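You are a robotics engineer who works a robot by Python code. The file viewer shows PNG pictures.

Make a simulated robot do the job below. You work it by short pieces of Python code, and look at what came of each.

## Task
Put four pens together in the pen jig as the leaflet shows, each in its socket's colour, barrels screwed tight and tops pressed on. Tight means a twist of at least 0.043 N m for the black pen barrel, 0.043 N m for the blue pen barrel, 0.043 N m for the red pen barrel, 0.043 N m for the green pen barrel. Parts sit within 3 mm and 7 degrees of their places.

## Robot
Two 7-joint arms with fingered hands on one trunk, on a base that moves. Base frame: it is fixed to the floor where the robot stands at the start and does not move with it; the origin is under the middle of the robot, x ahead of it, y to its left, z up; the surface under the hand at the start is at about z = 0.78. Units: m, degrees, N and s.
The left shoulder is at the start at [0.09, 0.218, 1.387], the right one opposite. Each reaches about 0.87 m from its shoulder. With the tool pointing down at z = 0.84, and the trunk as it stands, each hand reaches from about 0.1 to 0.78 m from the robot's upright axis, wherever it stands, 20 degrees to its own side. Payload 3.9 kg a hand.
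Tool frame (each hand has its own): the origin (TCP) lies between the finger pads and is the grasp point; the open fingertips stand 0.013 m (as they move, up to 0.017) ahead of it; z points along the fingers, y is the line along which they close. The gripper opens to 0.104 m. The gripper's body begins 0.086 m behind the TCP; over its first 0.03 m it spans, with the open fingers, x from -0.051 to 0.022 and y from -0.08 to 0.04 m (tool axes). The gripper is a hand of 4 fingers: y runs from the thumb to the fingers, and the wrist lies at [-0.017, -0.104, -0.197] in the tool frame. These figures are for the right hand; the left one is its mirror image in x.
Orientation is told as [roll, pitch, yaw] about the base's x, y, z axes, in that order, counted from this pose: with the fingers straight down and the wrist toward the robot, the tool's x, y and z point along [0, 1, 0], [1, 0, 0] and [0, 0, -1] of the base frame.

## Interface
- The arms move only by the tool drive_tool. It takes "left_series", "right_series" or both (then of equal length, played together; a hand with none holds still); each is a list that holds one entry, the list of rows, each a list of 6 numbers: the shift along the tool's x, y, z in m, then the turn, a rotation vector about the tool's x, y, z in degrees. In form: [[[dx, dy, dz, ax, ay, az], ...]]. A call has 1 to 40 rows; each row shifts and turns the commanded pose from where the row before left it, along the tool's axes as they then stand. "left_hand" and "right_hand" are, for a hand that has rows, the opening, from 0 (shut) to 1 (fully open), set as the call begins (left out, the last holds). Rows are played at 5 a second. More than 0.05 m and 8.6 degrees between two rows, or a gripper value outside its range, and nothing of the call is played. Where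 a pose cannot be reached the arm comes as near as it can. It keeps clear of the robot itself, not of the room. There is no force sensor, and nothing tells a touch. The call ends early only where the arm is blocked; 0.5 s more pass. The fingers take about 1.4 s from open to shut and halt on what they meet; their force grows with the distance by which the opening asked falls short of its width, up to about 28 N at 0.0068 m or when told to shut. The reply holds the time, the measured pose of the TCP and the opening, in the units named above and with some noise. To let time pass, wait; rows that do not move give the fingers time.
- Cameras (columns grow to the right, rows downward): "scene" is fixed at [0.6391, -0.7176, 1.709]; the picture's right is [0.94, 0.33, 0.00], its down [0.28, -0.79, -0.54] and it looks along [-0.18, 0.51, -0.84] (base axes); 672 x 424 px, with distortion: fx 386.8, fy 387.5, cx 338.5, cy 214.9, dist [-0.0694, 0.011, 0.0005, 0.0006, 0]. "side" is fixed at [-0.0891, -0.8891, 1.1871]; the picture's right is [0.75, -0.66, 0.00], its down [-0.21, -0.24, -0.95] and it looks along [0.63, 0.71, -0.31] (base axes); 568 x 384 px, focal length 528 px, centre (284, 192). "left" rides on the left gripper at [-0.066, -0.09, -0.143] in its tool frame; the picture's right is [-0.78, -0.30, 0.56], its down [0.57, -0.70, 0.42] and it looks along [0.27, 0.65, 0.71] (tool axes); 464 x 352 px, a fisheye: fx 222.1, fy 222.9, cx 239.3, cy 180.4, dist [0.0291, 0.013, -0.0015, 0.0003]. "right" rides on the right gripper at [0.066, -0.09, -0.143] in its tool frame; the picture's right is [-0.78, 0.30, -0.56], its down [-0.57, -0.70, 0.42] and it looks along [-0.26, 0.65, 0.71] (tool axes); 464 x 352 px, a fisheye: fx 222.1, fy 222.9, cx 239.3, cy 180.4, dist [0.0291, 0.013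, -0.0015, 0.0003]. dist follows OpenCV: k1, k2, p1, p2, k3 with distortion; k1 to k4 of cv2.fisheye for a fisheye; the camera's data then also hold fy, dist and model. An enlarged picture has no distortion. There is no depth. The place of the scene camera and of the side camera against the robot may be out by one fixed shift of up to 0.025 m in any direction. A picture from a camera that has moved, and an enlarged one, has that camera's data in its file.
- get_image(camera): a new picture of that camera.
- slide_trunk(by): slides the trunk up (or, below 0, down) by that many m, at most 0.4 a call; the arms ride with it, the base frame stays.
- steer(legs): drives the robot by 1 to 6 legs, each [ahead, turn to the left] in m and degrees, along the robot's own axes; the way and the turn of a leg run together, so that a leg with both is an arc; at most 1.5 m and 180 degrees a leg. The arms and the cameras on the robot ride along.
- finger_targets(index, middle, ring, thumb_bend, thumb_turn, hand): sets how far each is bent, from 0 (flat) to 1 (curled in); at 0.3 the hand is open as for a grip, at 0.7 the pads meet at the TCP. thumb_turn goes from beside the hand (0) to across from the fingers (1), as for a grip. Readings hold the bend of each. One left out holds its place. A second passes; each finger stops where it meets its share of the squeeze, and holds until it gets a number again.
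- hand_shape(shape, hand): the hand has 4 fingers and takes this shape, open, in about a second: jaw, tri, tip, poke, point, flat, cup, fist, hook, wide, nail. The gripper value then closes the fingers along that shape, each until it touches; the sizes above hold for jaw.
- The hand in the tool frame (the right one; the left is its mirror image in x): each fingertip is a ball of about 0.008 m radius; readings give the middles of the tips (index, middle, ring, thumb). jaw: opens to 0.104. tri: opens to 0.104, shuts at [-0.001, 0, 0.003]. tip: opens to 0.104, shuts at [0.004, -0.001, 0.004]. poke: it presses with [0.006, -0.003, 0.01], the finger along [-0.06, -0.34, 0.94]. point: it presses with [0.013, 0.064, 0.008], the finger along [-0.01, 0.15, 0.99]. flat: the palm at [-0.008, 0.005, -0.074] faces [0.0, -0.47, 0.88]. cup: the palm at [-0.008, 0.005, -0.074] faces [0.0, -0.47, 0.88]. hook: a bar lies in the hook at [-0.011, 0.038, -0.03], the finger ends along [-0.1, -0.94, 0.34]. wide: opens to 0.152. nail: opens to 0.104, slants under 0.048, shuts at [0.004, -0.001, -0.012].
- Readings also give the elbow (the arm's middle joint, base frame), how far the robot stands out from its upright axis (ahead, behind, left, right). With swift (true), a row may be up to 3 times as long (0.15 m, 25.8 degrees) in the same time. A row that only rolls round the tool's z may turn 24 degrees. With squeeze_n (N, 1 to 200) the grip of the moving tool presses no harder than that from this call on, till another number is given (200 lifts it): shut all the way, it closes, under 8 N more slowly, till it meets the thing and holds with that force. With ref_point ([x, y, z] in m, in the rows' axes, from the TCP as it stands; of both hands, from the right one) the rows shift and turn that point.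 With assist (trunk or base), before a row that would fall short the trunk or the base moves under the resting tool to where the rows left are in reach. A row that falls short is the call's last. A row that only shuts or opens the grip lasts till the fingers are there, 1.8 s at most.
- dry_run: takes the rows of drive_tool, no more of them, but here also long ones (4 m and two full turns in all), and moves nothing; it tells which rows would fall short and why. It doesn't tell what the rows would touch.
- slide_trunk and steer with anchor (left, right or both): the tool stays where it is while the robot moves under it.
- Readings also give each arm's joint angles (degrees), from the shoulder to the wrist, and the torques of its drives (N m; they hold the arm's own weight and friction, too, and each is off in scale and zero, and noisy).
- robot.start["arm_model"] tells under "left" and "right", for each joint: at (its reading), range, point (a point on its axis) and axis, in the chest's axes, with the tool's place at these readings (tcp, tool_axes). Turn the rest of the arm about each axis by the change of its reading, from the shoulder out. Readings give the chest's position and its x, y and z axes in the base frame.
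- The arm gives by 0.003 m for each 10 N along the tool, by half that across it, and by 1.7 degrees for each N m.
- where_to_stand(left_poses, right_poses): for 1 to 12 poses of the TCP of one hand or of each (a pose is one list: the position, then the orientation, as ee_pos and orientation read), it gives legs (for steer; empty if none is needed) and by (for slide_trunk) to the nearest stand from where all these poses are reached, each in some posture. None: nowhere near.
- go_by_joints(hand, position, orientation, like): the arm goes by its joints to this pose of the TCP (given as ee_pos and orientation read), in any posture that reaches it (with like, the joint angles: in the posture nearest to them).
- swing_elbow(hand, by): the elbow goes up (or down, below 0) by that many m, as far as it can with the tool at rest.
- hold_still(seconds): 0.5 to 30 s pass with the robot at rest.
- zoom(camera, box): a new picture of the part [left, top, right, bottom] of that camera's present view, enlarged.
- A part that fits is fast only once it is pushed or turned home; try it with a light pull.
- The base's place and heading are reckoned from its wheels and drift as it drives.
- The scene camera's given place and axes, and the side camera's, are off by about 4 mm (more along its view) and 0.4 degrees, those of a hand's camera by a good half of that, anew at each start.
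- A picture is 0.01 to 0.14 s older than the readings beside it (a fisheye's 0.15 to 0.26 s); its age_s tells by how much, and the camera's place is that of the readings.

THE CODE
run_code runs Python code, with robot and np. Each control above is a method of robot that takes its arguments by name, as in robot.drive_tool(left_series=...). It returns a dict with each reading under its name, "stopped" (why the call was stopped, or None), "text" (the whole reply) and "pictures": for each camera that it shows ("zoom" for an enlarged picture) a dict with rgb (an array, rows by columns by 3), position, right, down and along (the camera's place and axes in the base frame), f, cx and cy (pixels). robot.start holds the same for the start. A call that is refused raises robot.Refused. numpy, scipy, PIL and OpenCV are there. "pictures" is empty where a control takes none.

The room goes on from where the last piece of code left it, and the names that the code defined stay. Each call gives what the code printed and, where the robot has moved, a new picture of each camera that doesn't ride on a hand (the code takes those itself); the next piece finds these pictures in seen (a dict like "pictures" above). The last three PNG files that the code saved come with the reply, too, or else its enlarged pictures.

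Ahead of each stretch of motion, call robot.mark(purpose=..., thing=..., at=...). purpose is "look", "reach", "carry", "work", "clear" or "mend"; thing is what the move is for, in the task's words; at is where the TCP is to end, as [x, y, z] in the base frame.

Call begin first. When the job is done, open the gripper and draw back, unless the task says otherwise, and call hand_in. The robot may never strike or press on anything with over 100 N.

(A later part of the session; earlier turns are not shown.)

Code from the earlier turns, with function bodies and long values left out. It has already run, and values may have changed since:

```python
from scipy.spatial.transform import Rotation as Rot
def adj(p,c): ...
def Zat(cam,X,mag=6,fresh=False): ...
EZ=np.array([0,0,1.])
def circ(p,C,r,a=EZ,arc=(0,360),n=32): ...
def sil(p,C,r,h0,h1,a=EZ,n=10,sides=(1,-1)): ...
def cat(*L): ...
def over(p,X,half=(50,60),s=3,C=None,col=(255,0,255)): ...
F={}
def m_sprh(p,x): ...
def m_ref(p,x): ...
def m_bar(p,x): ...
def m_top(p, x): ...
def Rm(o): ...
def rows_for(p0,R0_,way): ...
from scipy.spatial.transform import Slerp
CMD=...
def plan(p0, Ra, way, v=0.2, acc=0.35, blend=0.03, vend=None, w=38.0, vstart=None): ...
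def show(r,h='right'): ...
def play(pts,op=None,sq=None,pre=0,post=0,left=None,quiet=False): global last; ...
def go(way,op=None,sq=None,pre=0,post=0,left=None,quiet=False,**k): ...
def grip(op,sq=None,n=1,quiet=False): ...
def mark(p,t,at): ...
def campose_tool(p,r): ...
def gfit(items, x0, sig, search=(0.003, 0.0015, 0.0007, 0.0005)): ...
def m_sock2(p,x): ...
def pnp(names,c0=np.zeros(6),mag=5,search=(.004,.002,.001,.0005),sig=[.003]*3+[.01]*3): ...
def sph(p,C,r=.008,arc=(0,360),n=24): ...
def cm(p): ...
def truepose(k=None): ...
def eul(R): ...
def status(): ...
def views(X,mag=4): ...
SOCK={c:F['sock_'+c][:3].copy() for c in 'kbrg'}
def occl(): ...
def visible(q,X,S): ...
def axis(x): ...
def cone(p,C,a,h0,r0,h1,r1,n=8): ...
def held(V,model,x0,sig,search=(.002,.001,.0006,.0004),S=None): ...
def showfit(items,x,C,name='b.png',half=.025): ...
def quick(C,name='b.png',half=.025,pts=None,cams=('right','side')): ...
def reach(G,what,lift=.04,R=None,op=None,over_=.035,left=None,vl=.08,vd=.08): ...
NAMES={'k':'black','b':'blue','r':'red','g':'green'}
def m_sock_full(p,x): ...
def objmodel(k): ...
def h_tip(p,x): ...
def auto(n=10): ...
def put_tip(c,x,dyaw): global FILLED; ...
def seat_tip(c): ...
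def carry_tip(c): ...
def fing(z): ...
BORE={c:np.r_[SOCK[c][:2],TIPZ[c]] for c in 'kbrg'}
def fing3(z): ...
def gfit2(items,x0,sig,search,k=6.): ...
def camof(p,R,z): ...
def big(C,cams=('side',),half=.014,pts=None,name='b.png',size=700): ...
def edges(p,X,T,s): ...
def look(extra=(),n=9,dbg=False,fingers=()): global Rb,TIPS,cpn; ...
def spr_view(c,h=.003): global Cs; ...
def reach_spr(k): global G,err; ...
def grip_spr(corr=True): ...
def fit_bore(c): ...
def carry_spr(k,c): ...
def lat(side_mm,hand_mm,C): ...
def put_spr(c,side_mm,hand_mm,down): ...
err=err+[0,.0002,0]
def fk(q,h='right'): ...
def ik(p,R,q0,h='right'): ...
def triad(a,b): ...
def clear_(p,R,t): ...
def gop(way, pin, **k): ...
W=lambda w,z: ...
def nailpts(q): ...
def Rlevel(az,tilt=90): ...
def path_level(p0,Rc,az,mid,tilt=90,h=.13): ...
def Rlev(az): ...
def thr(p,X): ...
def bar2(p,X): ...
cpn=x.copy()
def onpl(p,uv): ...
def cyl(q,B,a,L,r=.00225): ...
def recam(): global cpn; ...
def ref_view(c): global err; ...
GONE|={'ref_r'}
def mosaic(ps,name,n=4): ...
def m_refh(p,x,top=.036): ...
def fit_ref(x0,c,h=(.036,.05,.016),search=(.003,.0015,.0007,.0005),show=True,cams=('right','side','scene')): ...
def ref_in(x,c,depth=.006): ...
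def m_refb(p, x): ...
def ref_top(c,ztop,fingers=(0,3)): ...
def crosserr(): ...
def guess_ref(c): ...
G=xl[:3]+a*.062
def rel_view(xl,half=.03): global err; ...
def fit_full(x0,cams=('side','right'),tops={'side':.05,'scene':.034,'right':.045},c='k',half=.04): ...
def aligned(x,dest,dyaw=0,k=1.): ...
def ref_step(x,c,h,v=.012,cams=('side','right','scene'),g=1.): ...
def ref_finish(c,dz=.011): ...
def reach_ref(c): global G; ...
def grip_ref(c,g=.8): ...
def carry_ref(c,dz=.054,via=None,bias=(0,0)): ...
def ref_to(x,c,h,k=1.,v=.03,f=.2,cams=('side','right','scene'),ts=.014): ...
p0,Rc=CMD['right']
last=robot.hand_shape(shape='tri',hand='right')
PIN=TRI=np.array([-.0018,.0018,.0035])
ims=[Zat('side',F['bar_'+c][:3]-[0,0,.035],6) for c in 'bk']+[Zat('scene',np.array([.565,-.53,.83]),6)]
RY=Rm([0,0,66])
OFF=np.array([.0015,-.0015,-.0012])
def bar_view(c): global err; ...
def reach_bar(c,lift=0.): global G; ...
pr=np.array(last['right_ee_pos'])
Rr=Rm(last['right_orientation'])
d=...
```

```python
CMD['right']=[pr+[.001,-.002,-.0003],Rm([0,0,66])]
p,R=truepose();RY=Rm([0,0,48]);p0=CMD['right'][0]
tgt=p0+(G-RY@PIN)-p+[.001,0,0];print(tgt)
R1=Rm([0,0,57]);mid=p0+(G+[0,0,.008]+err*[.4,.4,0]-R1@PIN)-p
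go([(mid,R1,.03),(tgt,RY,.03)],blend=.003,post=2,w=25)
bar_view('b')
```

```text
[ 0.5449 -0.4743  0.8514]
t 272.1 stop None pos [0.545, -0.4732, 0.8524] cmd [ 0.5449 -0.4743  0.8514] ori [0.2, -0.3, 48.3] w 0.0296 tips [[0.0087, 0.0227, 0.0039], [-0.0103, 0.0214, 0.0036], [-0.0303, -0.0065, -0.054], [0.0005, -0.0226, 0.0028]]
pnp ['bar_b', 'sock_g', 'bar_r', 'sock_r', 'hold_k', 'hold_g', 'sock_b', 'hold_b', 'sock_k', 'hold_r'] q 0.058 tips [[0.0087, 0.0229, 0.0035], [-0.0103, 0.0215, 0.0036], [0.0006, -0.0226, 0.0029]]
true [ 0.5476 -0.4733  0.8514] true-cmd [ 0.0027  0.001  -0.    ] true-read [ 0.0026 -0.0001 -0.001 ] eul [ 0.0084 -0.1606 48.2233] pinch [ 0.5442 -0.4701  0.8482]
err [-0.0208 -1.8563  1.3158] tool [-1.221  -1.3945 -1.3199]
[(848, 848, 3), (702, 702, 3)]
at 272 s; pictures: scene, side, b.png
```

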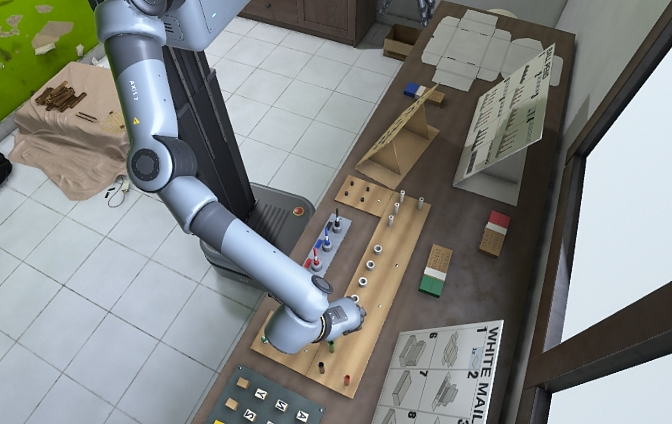

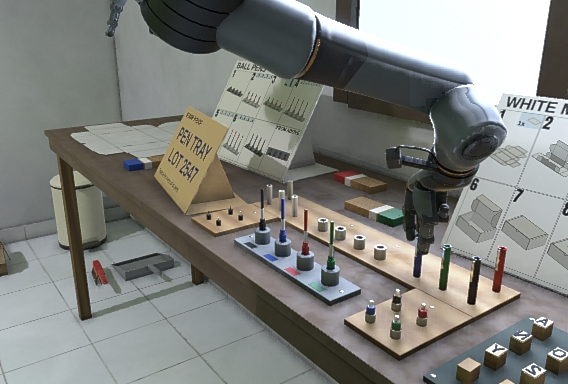

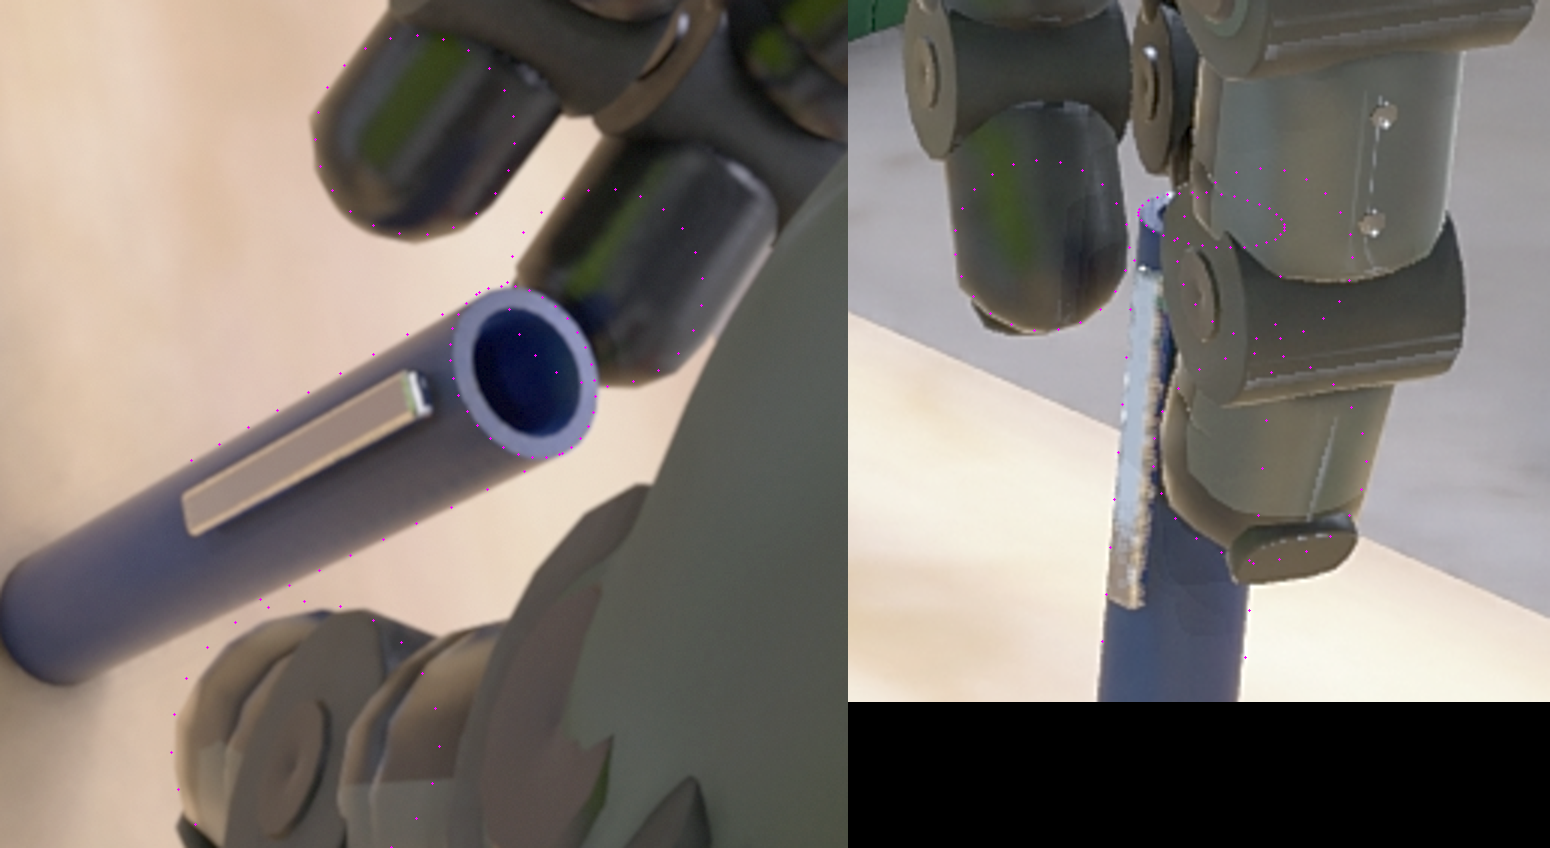

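```python
def m_barh(p,x,top=.033,lo=.002):  # x: bottom centre, tilt
    a=axis(x);C=x[:3]
    return cat(sil(p,C,.006,lo,top,a,n=16),circ(p,C,.0059,a,arc=(-70,70),n=14))
def fit_bar(x0,ref,cams=('side','right'),tops={'side':.045,'right':.033,'scene':.02},rim=True,half=.05,extra=None):
    x0=np.array(x0,float);items=[];Cc=x0[:3]+axis(x0)*.028
    for cam in cams:
        z=adj(Zat('right',Cc,3.5),cpn) if cam=='right' else Zat(cam,Cc,6)
        def fn(p,x,cam=cam):
            m=m_barh(p,x,tops[cam])
            if rim and cam=='right':m=cat(m,circ(p,x[:3]+axis(x)*.07,.0044,axis(x),n=20))
            return (p,)+m
        items.append((z,fn))
    x,q=gfit2(items,x0,[.003]*3+[.04]*2,(.004,.002,.001,.0005),k=2.);a=axis(x)
    print('q',round(q,3),'bottom',((x[:3]-ref)*1e3).round(1),'top',((x[:3]+a*.07-ref)*1e3).round(1),'tilt',np.degrees(np.arctan(x[3:])).round(1))
    ims=[]
    for p,fn in items:
        sc=p['f']/((Cc-p['position'])@p['along']);hh=int(half*sc);s=max(1,int(round(380/hh)))
        ims.append(over(p,np.vstack([fn(p,x)[1]]+([extra(p)] if extra else [])),(hh,hh),s,C=Cc))
    mosaic(ims,'b.png',3);return x
def grip_bar(c,g=.85):
    r=go([(CMD['right'][0]-g*err,RY,.02)],op=0,sq=6,post=7);print(r['right_bend']);GONE.add('bar_'+c)
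    look(fingers=(0,1,3));p,R=status();B0=F['bar_'+c][:3]-[0,0,.07]
    x=fit_bar([*B0,0,0],B0);print('axis in tool',R.T@(x[:3]+axis(x)*.058-p));return x
x=grip_bar('b')
```

```text
t 274.1 stop None pos [0.544, -0.4724, 0.8516] cmd [ 0.5449 -0.4727  0.8503] ori [0.2, -0.3, 48.3] w 0.0045 tips [[0.007, 0.0079, 0.0042], [-0.0113, 0.0072, 0.0034], [-0.03, -0.0065, -0.0602], [-0.0004, -0.012, 0.0022]]
[0.69, 0.7, 0.99, 0.66, 1.0]
pnp ['sock_g', 'bar_r', 'sock_r', 'hold_k', 'hold_g', 'sock_b', 'hold_b', 'sock_k', 'hold_r'] q 0.063 tips [[0.0069, 0.0082, 0.0039], [-0.011, 0.0074, 0.0032], [-0.0004, -0.012, 0.0021]]
true [ 0.5469 -0.4721  0.8504] true-cmd [0.002  0.0006 0.0001] true-read [ 0.0029  0.0003 -0.0012] eul [ 0.0215 -0.1472 48.2665] pinch [ 0.5432 -0.4713  0.8474]
q 0.089 bottom [0.6 0.5 1.3] top [-3.2 -1.2 71.2] tilt [-3.1 -1.4]
axis in tool [-0.0006  0.0003  0.0024]
at 274 s; pictures: scene, side, b.png
```

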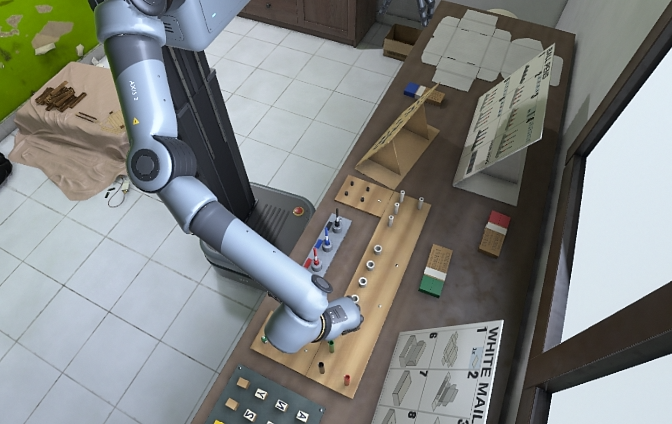

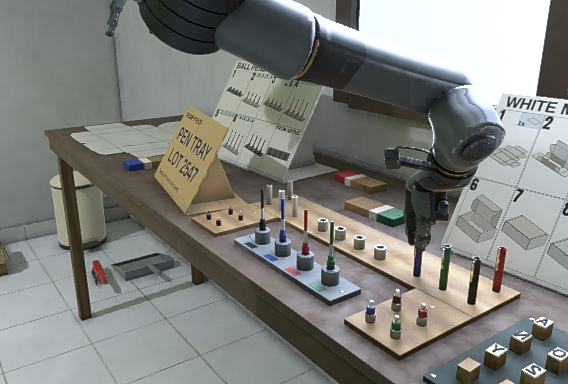

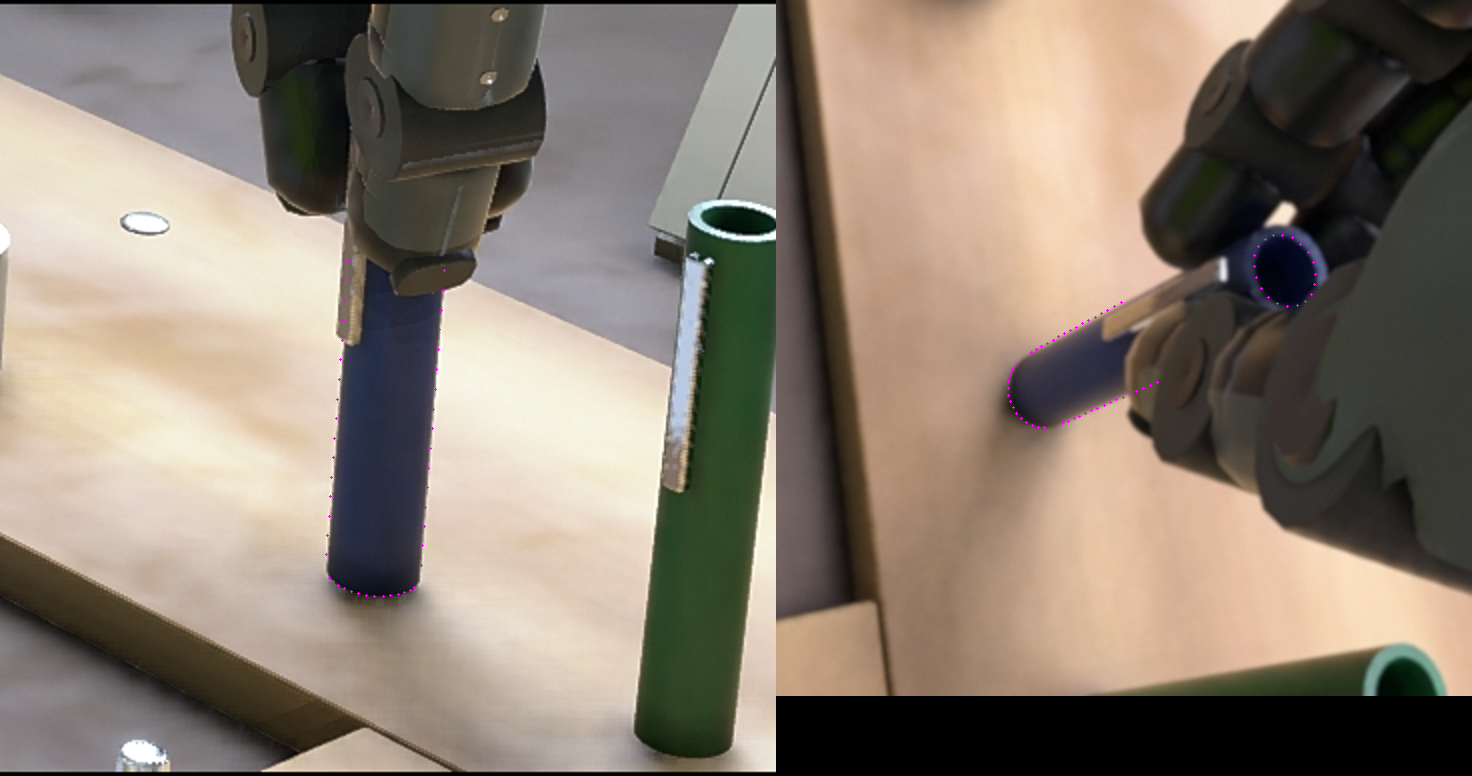

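```python
TRI=PIN=np.array([-.001,.0002,.0035]);xb=x.copy()
RT_={}
def m_reft(p,x):  # top centre, tilt
    a=axis(x);C=x[:3]
    return cat(sil(p,C,.0028,-.048,-.002,a,n=24),circ(p,C-a*.0005,.0026,a,arc=(120,240),n=8),circ(p,C-a*.035,.0028,a,arc=(-50,50),n=8))
def fit_reftop(c,cams=('side','scene'),name='a.png'):
    x0=np.array([*BORE[c][:2],.889,0,0]);items=[];Cc=x0[:3]-[0,0,.025]
    for cam in cams:
        z=adj(Zat('right',Cc,4),cpn) if cam=='right' else Zat(cam,Cc,6)
        items.append((z,lambda p,x:(p,)+m_reft(p,x)))
    x,q=gfit2(items,x0,[.003]*3+[.04]*2,(.003,.0015,.0007,.0005),k=2.)
    print(c,'q',round(q,3),'top',((x[:3]-BORE[c])*1e3).round(1),'mouth',((x[:3]-axis(x)*.054-BORE[c])*1e3).round(1));RT_[c]=x
    ims=[]
    for p,fn in items:
        sc=p['f']/((Cc-p['position'])@p['along']);hh=int(.036*sc);s=max(1,int(round(250/hh)))
        ims.append(over(p,fn(p,x)[1],(hh//2,hh),s,C=Cc))
    return ims
mosaic(fit_reftop('b',('side','scene','right'))+fit_reftop('k',('side','scene','right')),'a.png',6)
```

```text
b q 0.064 top [-0.2  0.  55.3] mouth [ 0.  -0.1  1.3]
k q 0.075 top [-0.1  0.1 54.6] mouth [-0.3  0.1  0.6]
at 274 s; pictures: a.png
```

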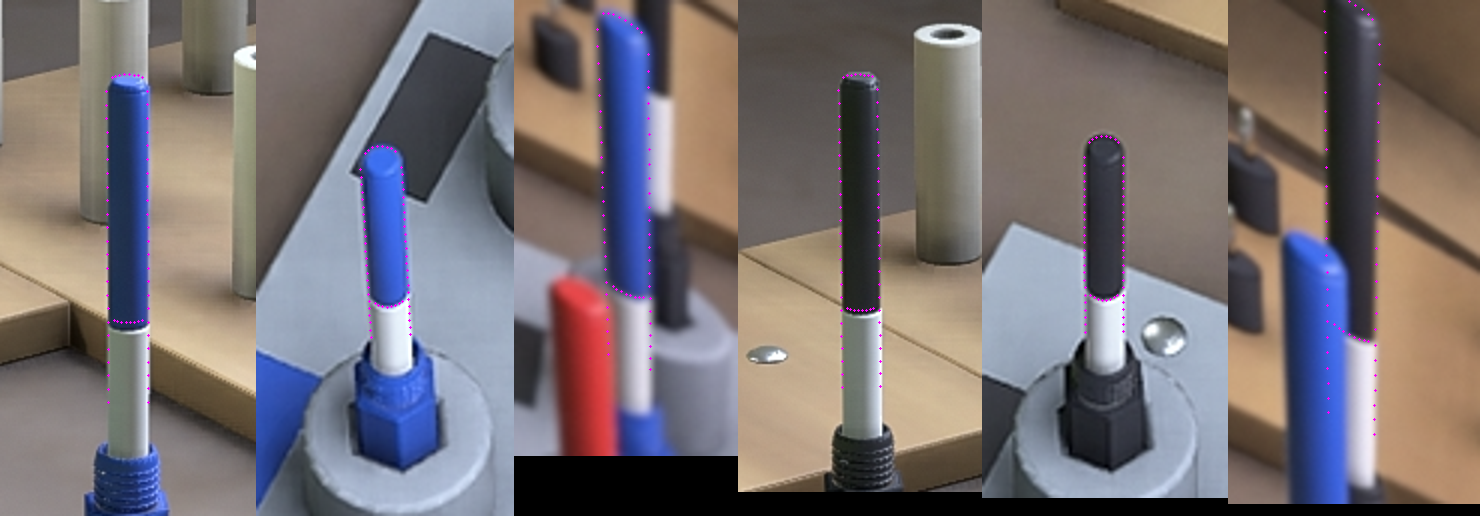

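```python
def Rz(d):return Rot.from_rotvec([0,0,np.radians(d)]).as_matrix()
def hold_tool(x):
    p,R=truepose();return R.T@(x[:3]-p),R.T@axis(x)
def upright(x):
    a=axis(x);ax=np.cross(a,EZ);n=np.linalg.norm(ax);return Rot.from_rotvec(ax/max(n,1e-9)*np.arcsin(n)).as_matrix()@CMD['right'][1]
def dry(pts):
    d=robot.dry_run(right_series=[rows_for(*CMD['right'],pts)]);t=d['text'].split('\n')[0];print(len(pts),t);return 'every row is in reach' in d['text']
def carry_bar(x,c,y0,y1,vias,o=(.002,-.0015,-.001)):
    global BT,AT
    BT,AT=hold_tool(x);p0,Rc=CMD['right'];Ru=upright(x);B0=p0+Rc@BT
    D=np.r_[BORE[c][:2],.8975]-np.array(o)
    way=[(B0+[0,0,.02],Rc,.04),(B0+[0,0,.085],Ru,.12)]+[(np.r_[v[:2],D[2]+.010],Rz(v[2]-y0)@Ru) for v in vias]+[(D+[0,0,.007],Rz(y1-y0)@Ru),(D,Rz(y1-y0)@Ru,.04)]
    pts=[(P-R@BT,R) for P,R in plan(B0,Rc,way,v=.16,acc=.3,blend=.025,w=40)]
    return pts
pts=carry_bar(xb,'b',48,150,[(.495,-.35,92)])
if dry(pts):
    mark('carry','blue barrel',pts[-1][0]-[0,0,.065]);play(pts,post=2)
    look(['sock_b'],fingers=(0,1,3));p,R=status();a=R@AT
    x=fit_bar([*(p+R@BT),a[0]/a[2],a[1]/a[2]],RT_['b'][:3],extra=lambda q:circ(q,RT_['b'][:3],.0028,n=16)[0])
```

```text
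21 every row is in reach
t 278.8 stop None pos [0.4408, -0.275, 0.9599] cmd [ 0.4416 -0.2738  0.959 ] ori [1.5, 3.2, 150.1] w 0.0026 tips [[0.0079, 0.0077, 0.0031], [-0.0113, 0.0072, 0.0034], [-0.0308, -0.0043, -0.0632], [-0.0007, -0.0115, 0.0035]]
pnp ['sock_b', 'sock_r', 'sock_g'] q 0.104 tips [[0.0079, 0.0075, 0.0033], [-0.0114, 0.0072, 0.0034], [-0.0007, -0.0116, 0.0033]]
true [ 0.4452 -0.274   0.9604] true-cmd [ 0.0036 -0.0003  0.0014] true-read [0.0044 0.001  0.0005] eul [  1.549    3.1686 150.1041] pinch [ 0.4452 -0.2783  0.9573]
q 0.084 bottom [ 2.8 -2.2  7.9] top [ 1.1  2.6 77.7] tilt [-1.4  3.9]
at 279 s; pictures: scene, side, b.png
```

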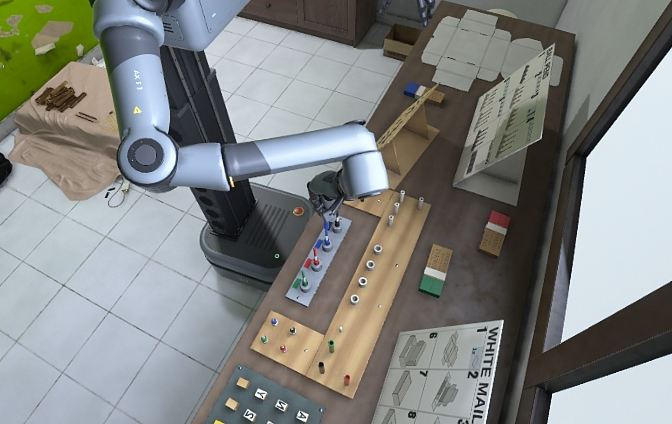

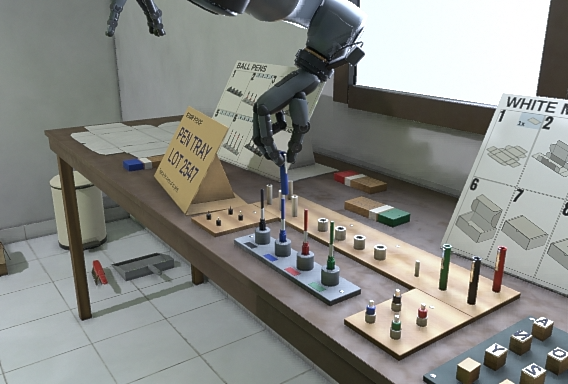

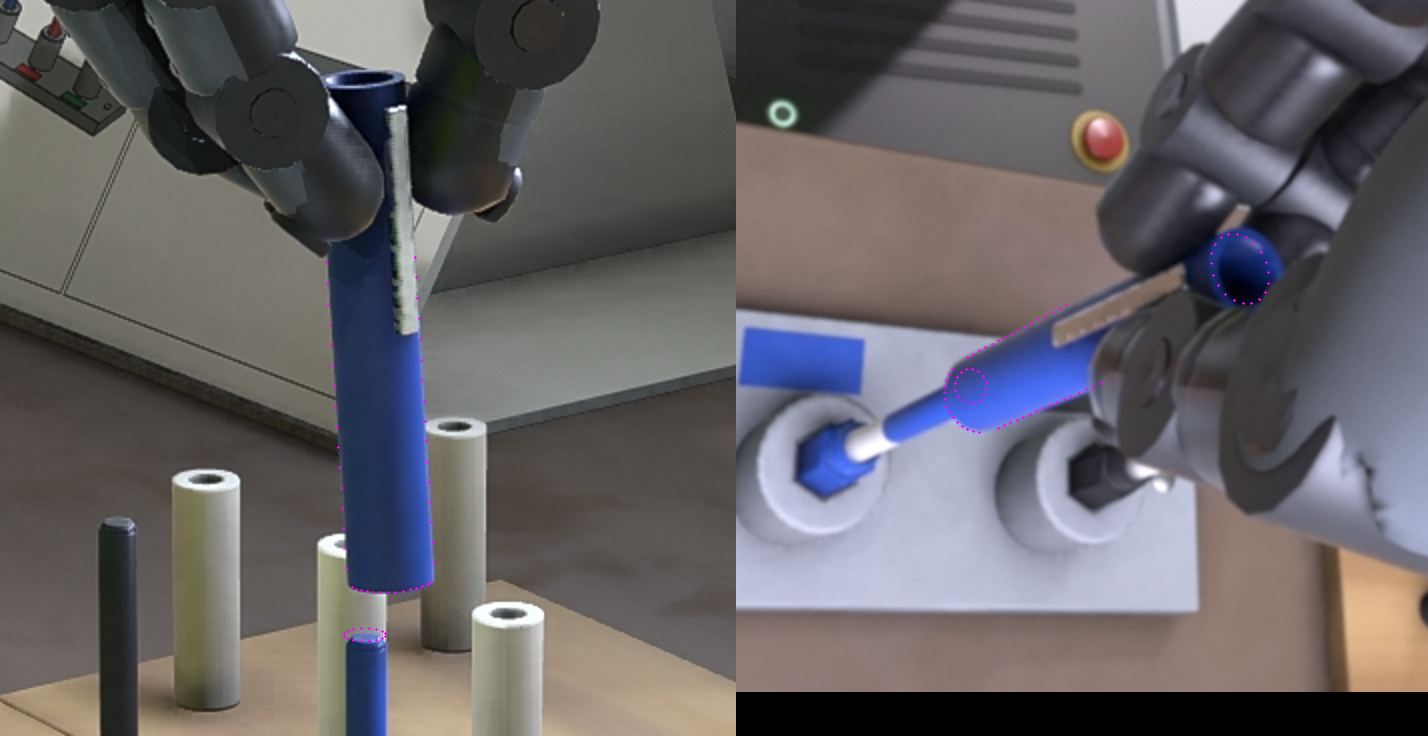

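```python
def bar_to(x,dest,c,k=1.,v=.03,f=.3,g=1.,cams=('side','right','scene'),extra=None,sq=None):
    dest=np.array(dest,float);d2=dest.copy();d2[:2]=x[:2]+g*(dest[:2]-x[:2])
    tg,Rn=aligned(x,d2,k=k);p0=CMD['right'][0]
    mid=tg.copy();mid[2]=p0[2]+f*(tg[2]-p0[2])
    go([(mid,Rn,min(v,.015)),(tg,Rn,v)],blend=.002,post=2,w=8,quiet=True,sq=sq)
    look(['sock_'+c],fingers=(0,1,3));p,R=status();print(last['right_width'],last['right_bend'])
    x=fit_bar([*dest,x[3]*(1-k),x[4]*(1-k)],np.r_[BORE[c]],cams=cams,extra=extra or (lambda q:circ(q,BORE[c],.0045,n=16)[0]));print('axis in tool',(R.T@(x[:3]+axis(x)*.058-p)*1e3).round(1))
    return x
x=bar_to(x,RT_['b'][:3]+[0,0,.002],'b')
```

```text
pnp ['sock_b', 'sock_g', 'sock_r'] q 0.098 tips [[0.0068, 0.0073, 0.0049], [-0.0113, 0.007, 0.0033], [0.0014, -0.0123, 0.0019]]
true [ 0.4432 -0.2763  0.9549] true-cmd [ 0.003  -0.0005  0.0017] true-read [0.003  0.0006 0.0006] eul [ -1.125   -0.1692 150.0356] pinch [ 0.4434 -0.281   0.9514]
0.0041 [0.7, 0.7, 1.0, 0.67, 1.0]
q 0.063 bottom [ 1.   2.4 57.4] top [ -1.1   0.1 127.3] tilt [-1.7 -1.9]
scaled 0.8739650413983441
axis in tool [-1.5  1.2  4.4]
at 280 s; pictures: scene, side, b.png
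```

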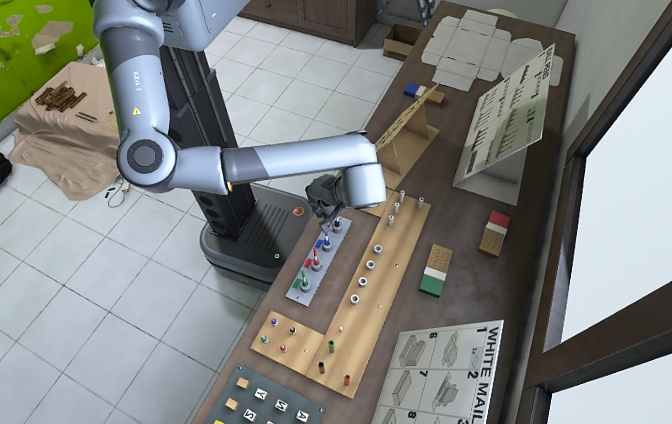

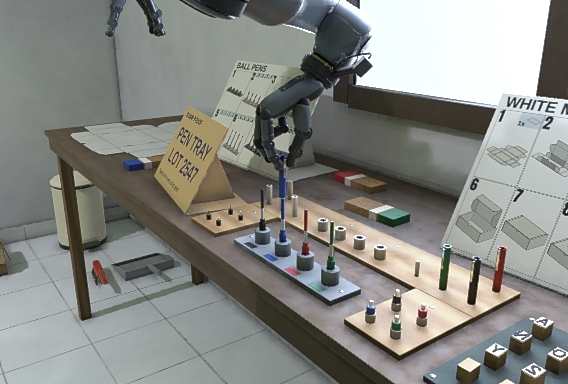

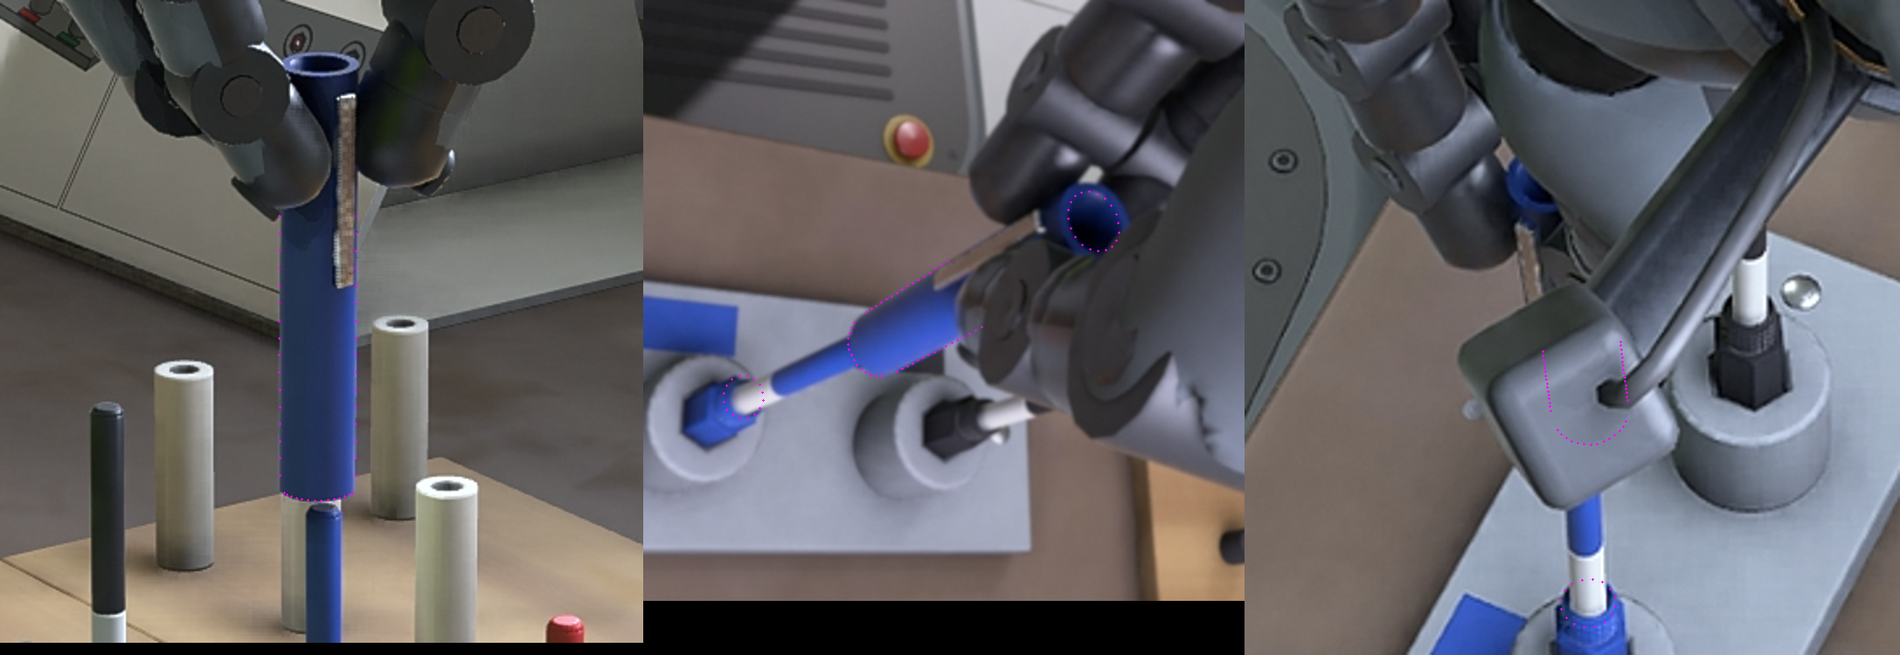

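```python
x=fit_bar(x,BORE['b'],extra=lambda q:np.vstack([circ(q,BORE['b'],.0045,n=16)[0],sil(q,BORE['b'],.0028,0,.05)[0]]))
p,R=truepose();print('axis in tool',(R.T@(x[:3]+axis(x)*.058-p)*1e3).round(1),np.degrees(R.T@axis(x)))
```

```text
q 0.079 bottom [ 1.   2.4 57.4] top [ -1.2   0.1 127.3] tilt [-1.8 -1.9]
axis in tool [-1.5  1.2  4.4] [  1.3996   0.8036 -57.273 ]
at 280 s; pictures: b.png
```

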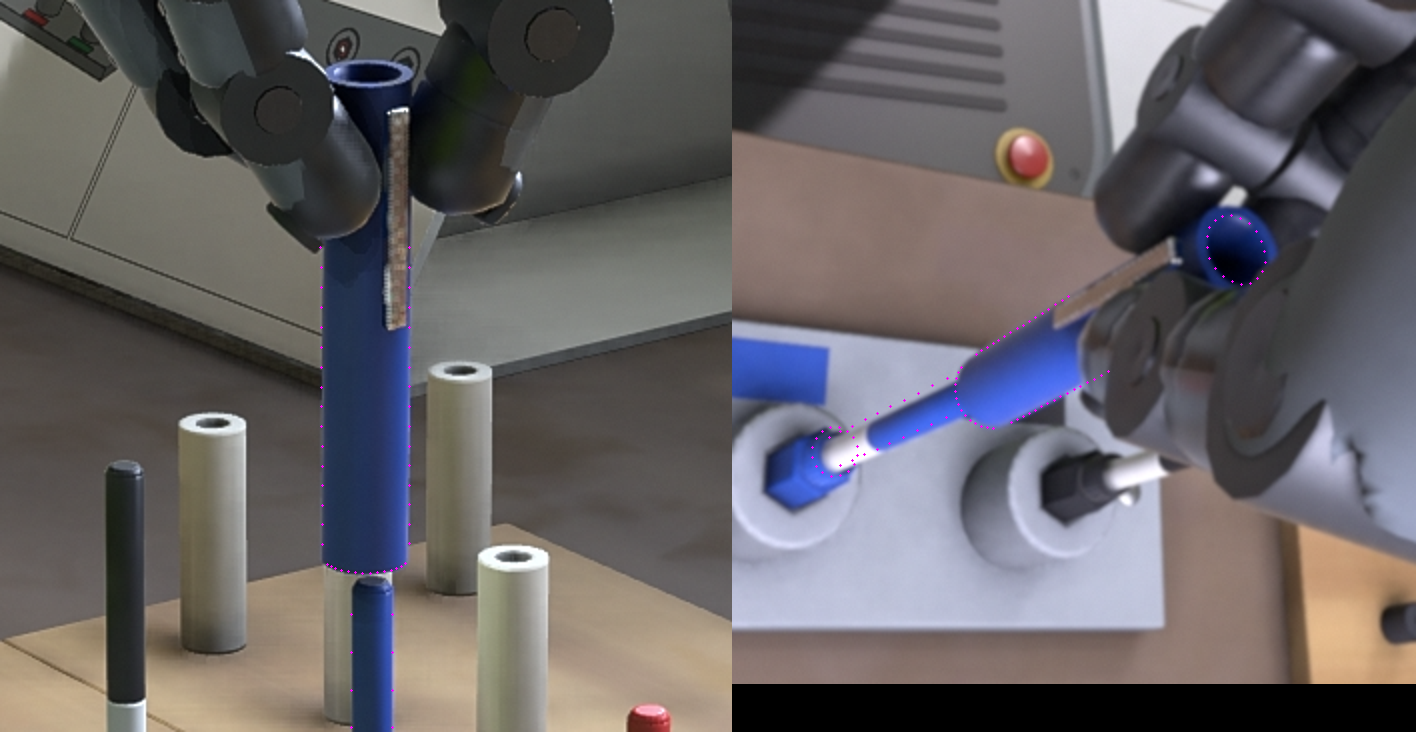

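```python
mosaic(fit_reftop('r',('side',))+fit_reftop('g',('side',)),'a.png',6)
for c in 'kbrg':F['refS'+c]=np.array([*BORE[c][:2],.890])
_objmodel=objmodel
def objmodel(k):
    if k[:4]=='refS':return lambda p:cat(sil(p,F[k],.0028,-.051,-.018,n=18),circ(p,F[k]-[0,0,.0355],.0028,arc=(-50,50),n=8),sil(p,F[k],.0045,-.062,-.057,n=4))
    return _objmodel(k)
items=look(['sock_b','refSb','sock_k'],fingers=(0,1,3),dbg=True);status()
x=fit_bar(x,BORE['b'],extra=lambda q:np.vstack([circ(q,BORE['b'],.0045,n=16)[0],sil(q,BORE['b'],.0028,0,.05)[0]]))
p,R=truepose();print('axis in tool',(R.T@(x[:3]+axis(x)*.058-p)*1e3).round(1),np.degrees(R.T@axis(x)))
```

```text
r q 0.037 top [ 0.6  0.3 53.1] mouth [ 1.6  1.5 -0.9]
g q 0.037 top [ 0.7  0.3 53.2] mouth [ 1.8  1.5 -0.8]
pnp ['sock_b', 'refSb', 'sock_k', 'refSg', 'refSr', 'sock_g', 'sock_r'] q 0.104 tips [[0.0069, 0.0072, 0.005], [-0.0113, 0.0071, 0.0034], [0.0014, -0.0123, 0.002]]
true [ 0.443  -0.2762  0.9543] true-cmd [ 0.0027 -0.0004  0.0012] true-read [0.0028 0.0007 0.    ] eul [ -1.138   -0.1581 150.0563] pinch [ 0.4432 -0.281   0.9508]
q 0.071 bottom [ 0.8  2.3 57.5] top [ -1.3  -0.3 127.4] tilt [-1.8 -2.1]
axis in tool [-1.2  0.9  3.8] [  1.5421   0.6568 -57.2713]
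at 280 s; pictures: a.png, b.png
```

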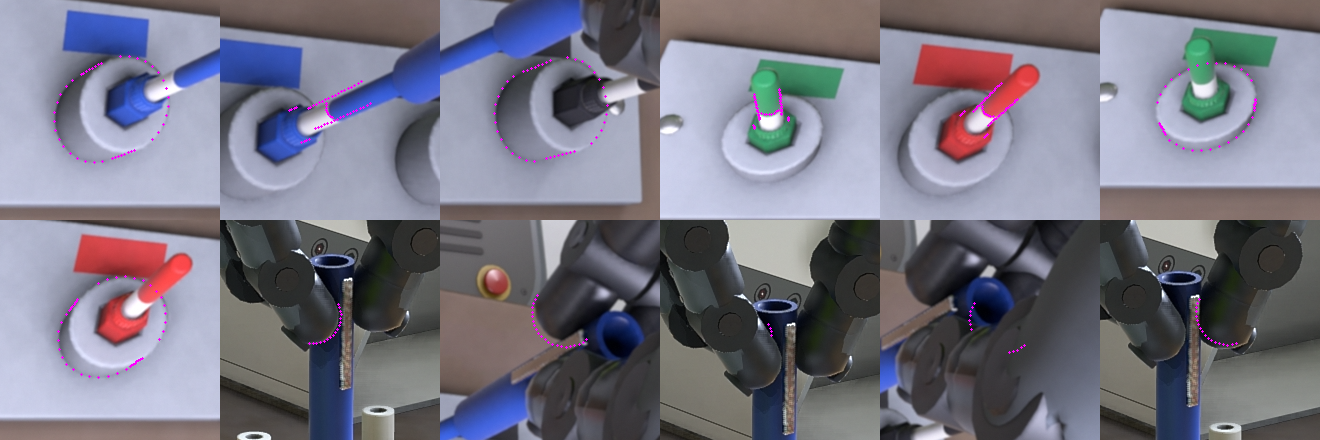

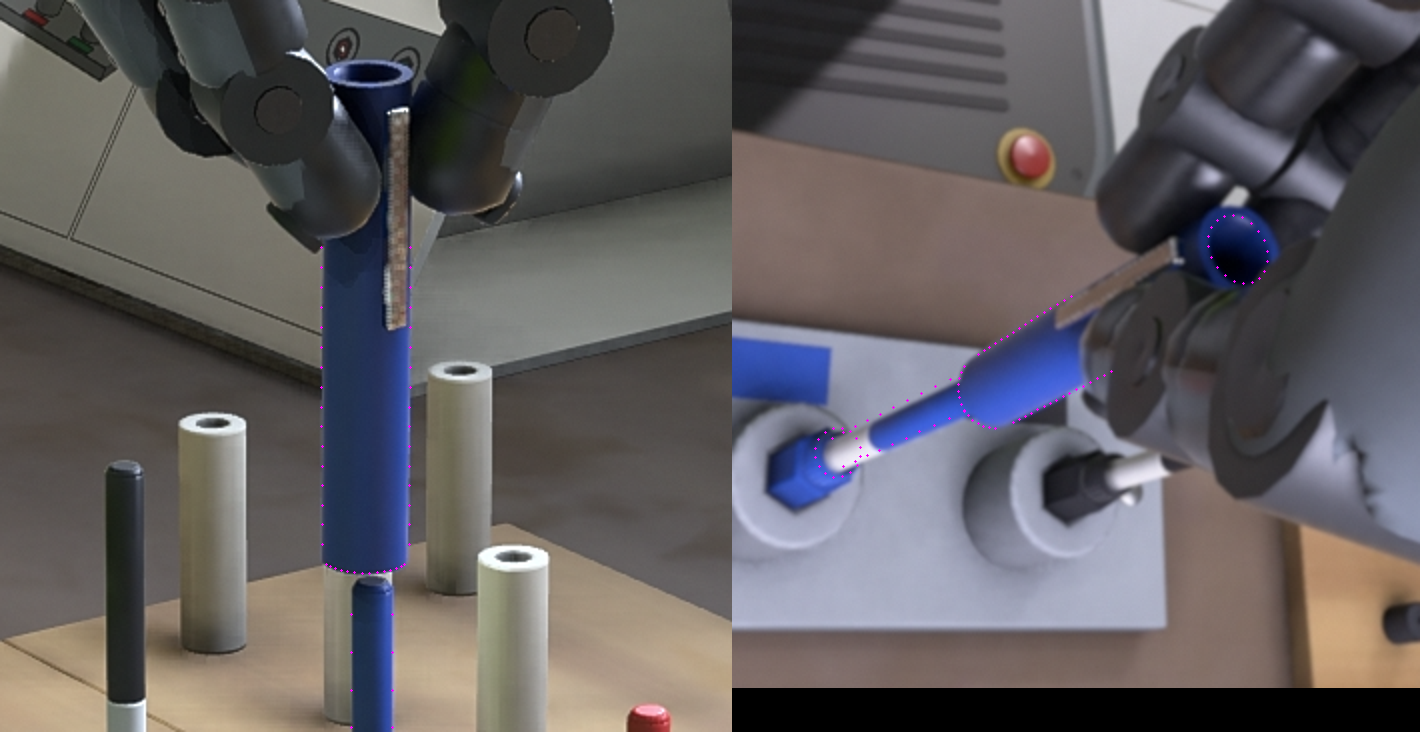

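```python
ims=[]
for c in 'kbrg':
    z=adj(Zat('right',BORE[c],5),cpn)
    pp=np.vstack([circ(z,np.r_[SOCK[c][:2],.814],.0139,n=48)[0],circ(z,np.r_[SOCK[c][:2],.790],.0139,arc=(-90,90),n=24)[0],circ(z,BORE[c],.0043,n=16)[0],sil(z,BORE[c],.0028,0,.054,n=14)[0]])
    ims.append(over(z,pp,(150,150),2,C=BORE[c]))
mosaic(ims,'b.png',2)
mosaic(fit_reftop('k',('side','scene'))+[over(Zat('scene',BORE['b'],6),sil(Zat('scene',BORE['b'],6),BORE['b'],.0028,0,.03)[0],(50,60),5)],'a.png',6)
```

```text
k q 0.064 top [ 0.2  0.4 53.9] mouth [-0.3  0.  -0.1]
at 280 s; pictures: b.png, a.png
```

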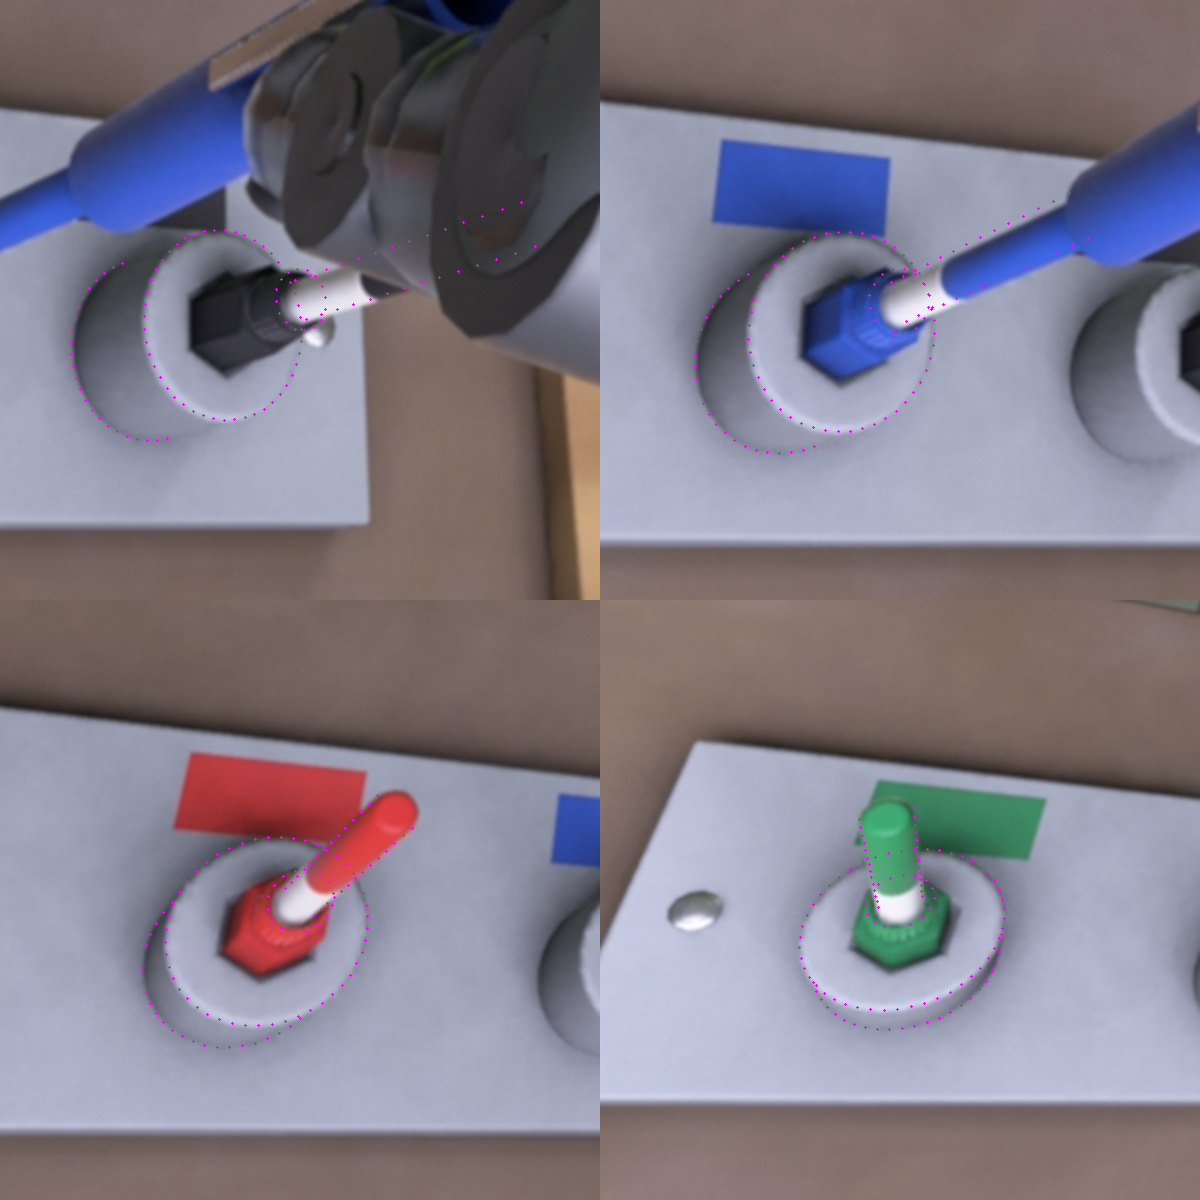

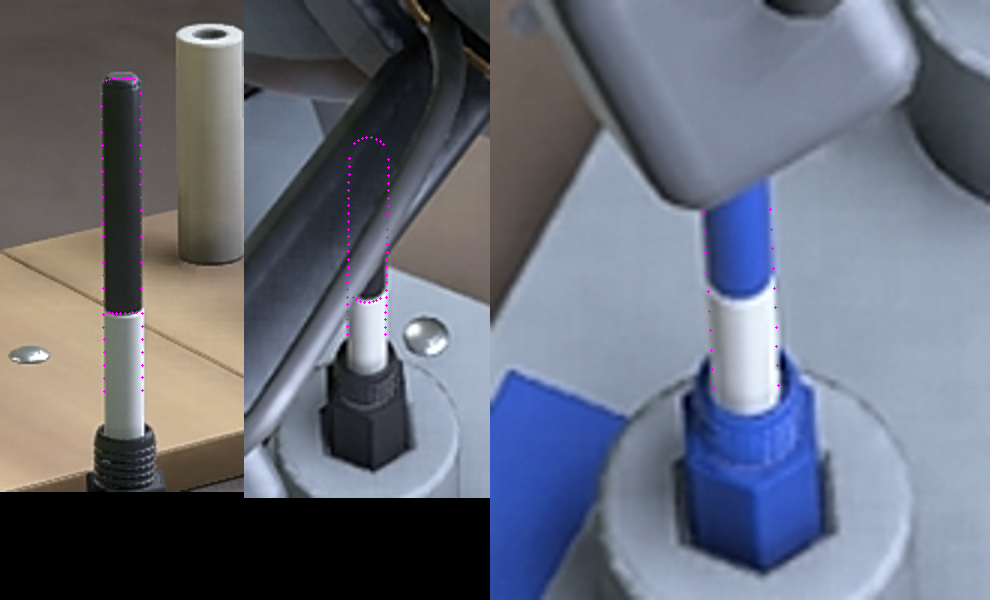

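```python
TOPV={}
def recam2(names,hi={},dbg=False):
    global cpn
    items=[]
    for k in names:
        c=k[-1]
        if k[:4]=='refS':
            h=hi.get(c,-.002);X=F[k]
            m=lambda p,X=X,h=h:cat(sil(p,X,.0028,-.051,h,n=20),circ(p,X-[0,0,.0355],.0028,arc=(-50,50),n=6),sil(p,X,.0045,-.062,-.057,n=3))
            Cc=X-[0,0,.03]
        elif k[:4]=='penS':
            X=F[k];m=lambda p,X=X:cat(sil(p,X,.006,-.068,-.036,n=16),circ(p,X,.0059,n=20));Cc=X-[0,0,.035]
        else: m=objmodel(k);Cc=F[k][:3]-[0,0,.008]
        z=Zat('right',Cc,4.5);XT=m(adj(z,cpn))
        items.append((z,lambda p,x,XT=XT:(adj(p,x),)+XT))
    x,q=gfit2(items,cpn,[.004]*3+[.015]*3,(.003,.002,.0015,.001,.0005),k=2.)
    print('recam',((x-cpn)*1e3).round(1),round(q,3));cpn=x
    if dbg:mosaic([over(*fn(p,x)[:2],(130,130),2) for p,fn in items],'a.png',4)
recam2(['sock_k','sock_b','sock_r','sock_g','refSb','refSr','refSg','refSk'],hi={'b':-.012,'k':-.036},dbg=True)
x=fit_bar(x,BORE['b'],extra=lambda q:np.vstack([circ(q,BORE['b'],.0045,n=16)[0],sil(q,BORE['b'],.0028,0,.05)[0]]))
```

```text
recam [-1.9  0.1 -0.2  0.4 -6.7  1.2] 0.107
scaled 0.9134615384615384
q 0.089 bottom [ 0.5  1.7 57.8] top [ -2.2  -0.8 127.7] tilt [-2.2 -2. ]
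at 280 s; pictures: a.png, b.png
```

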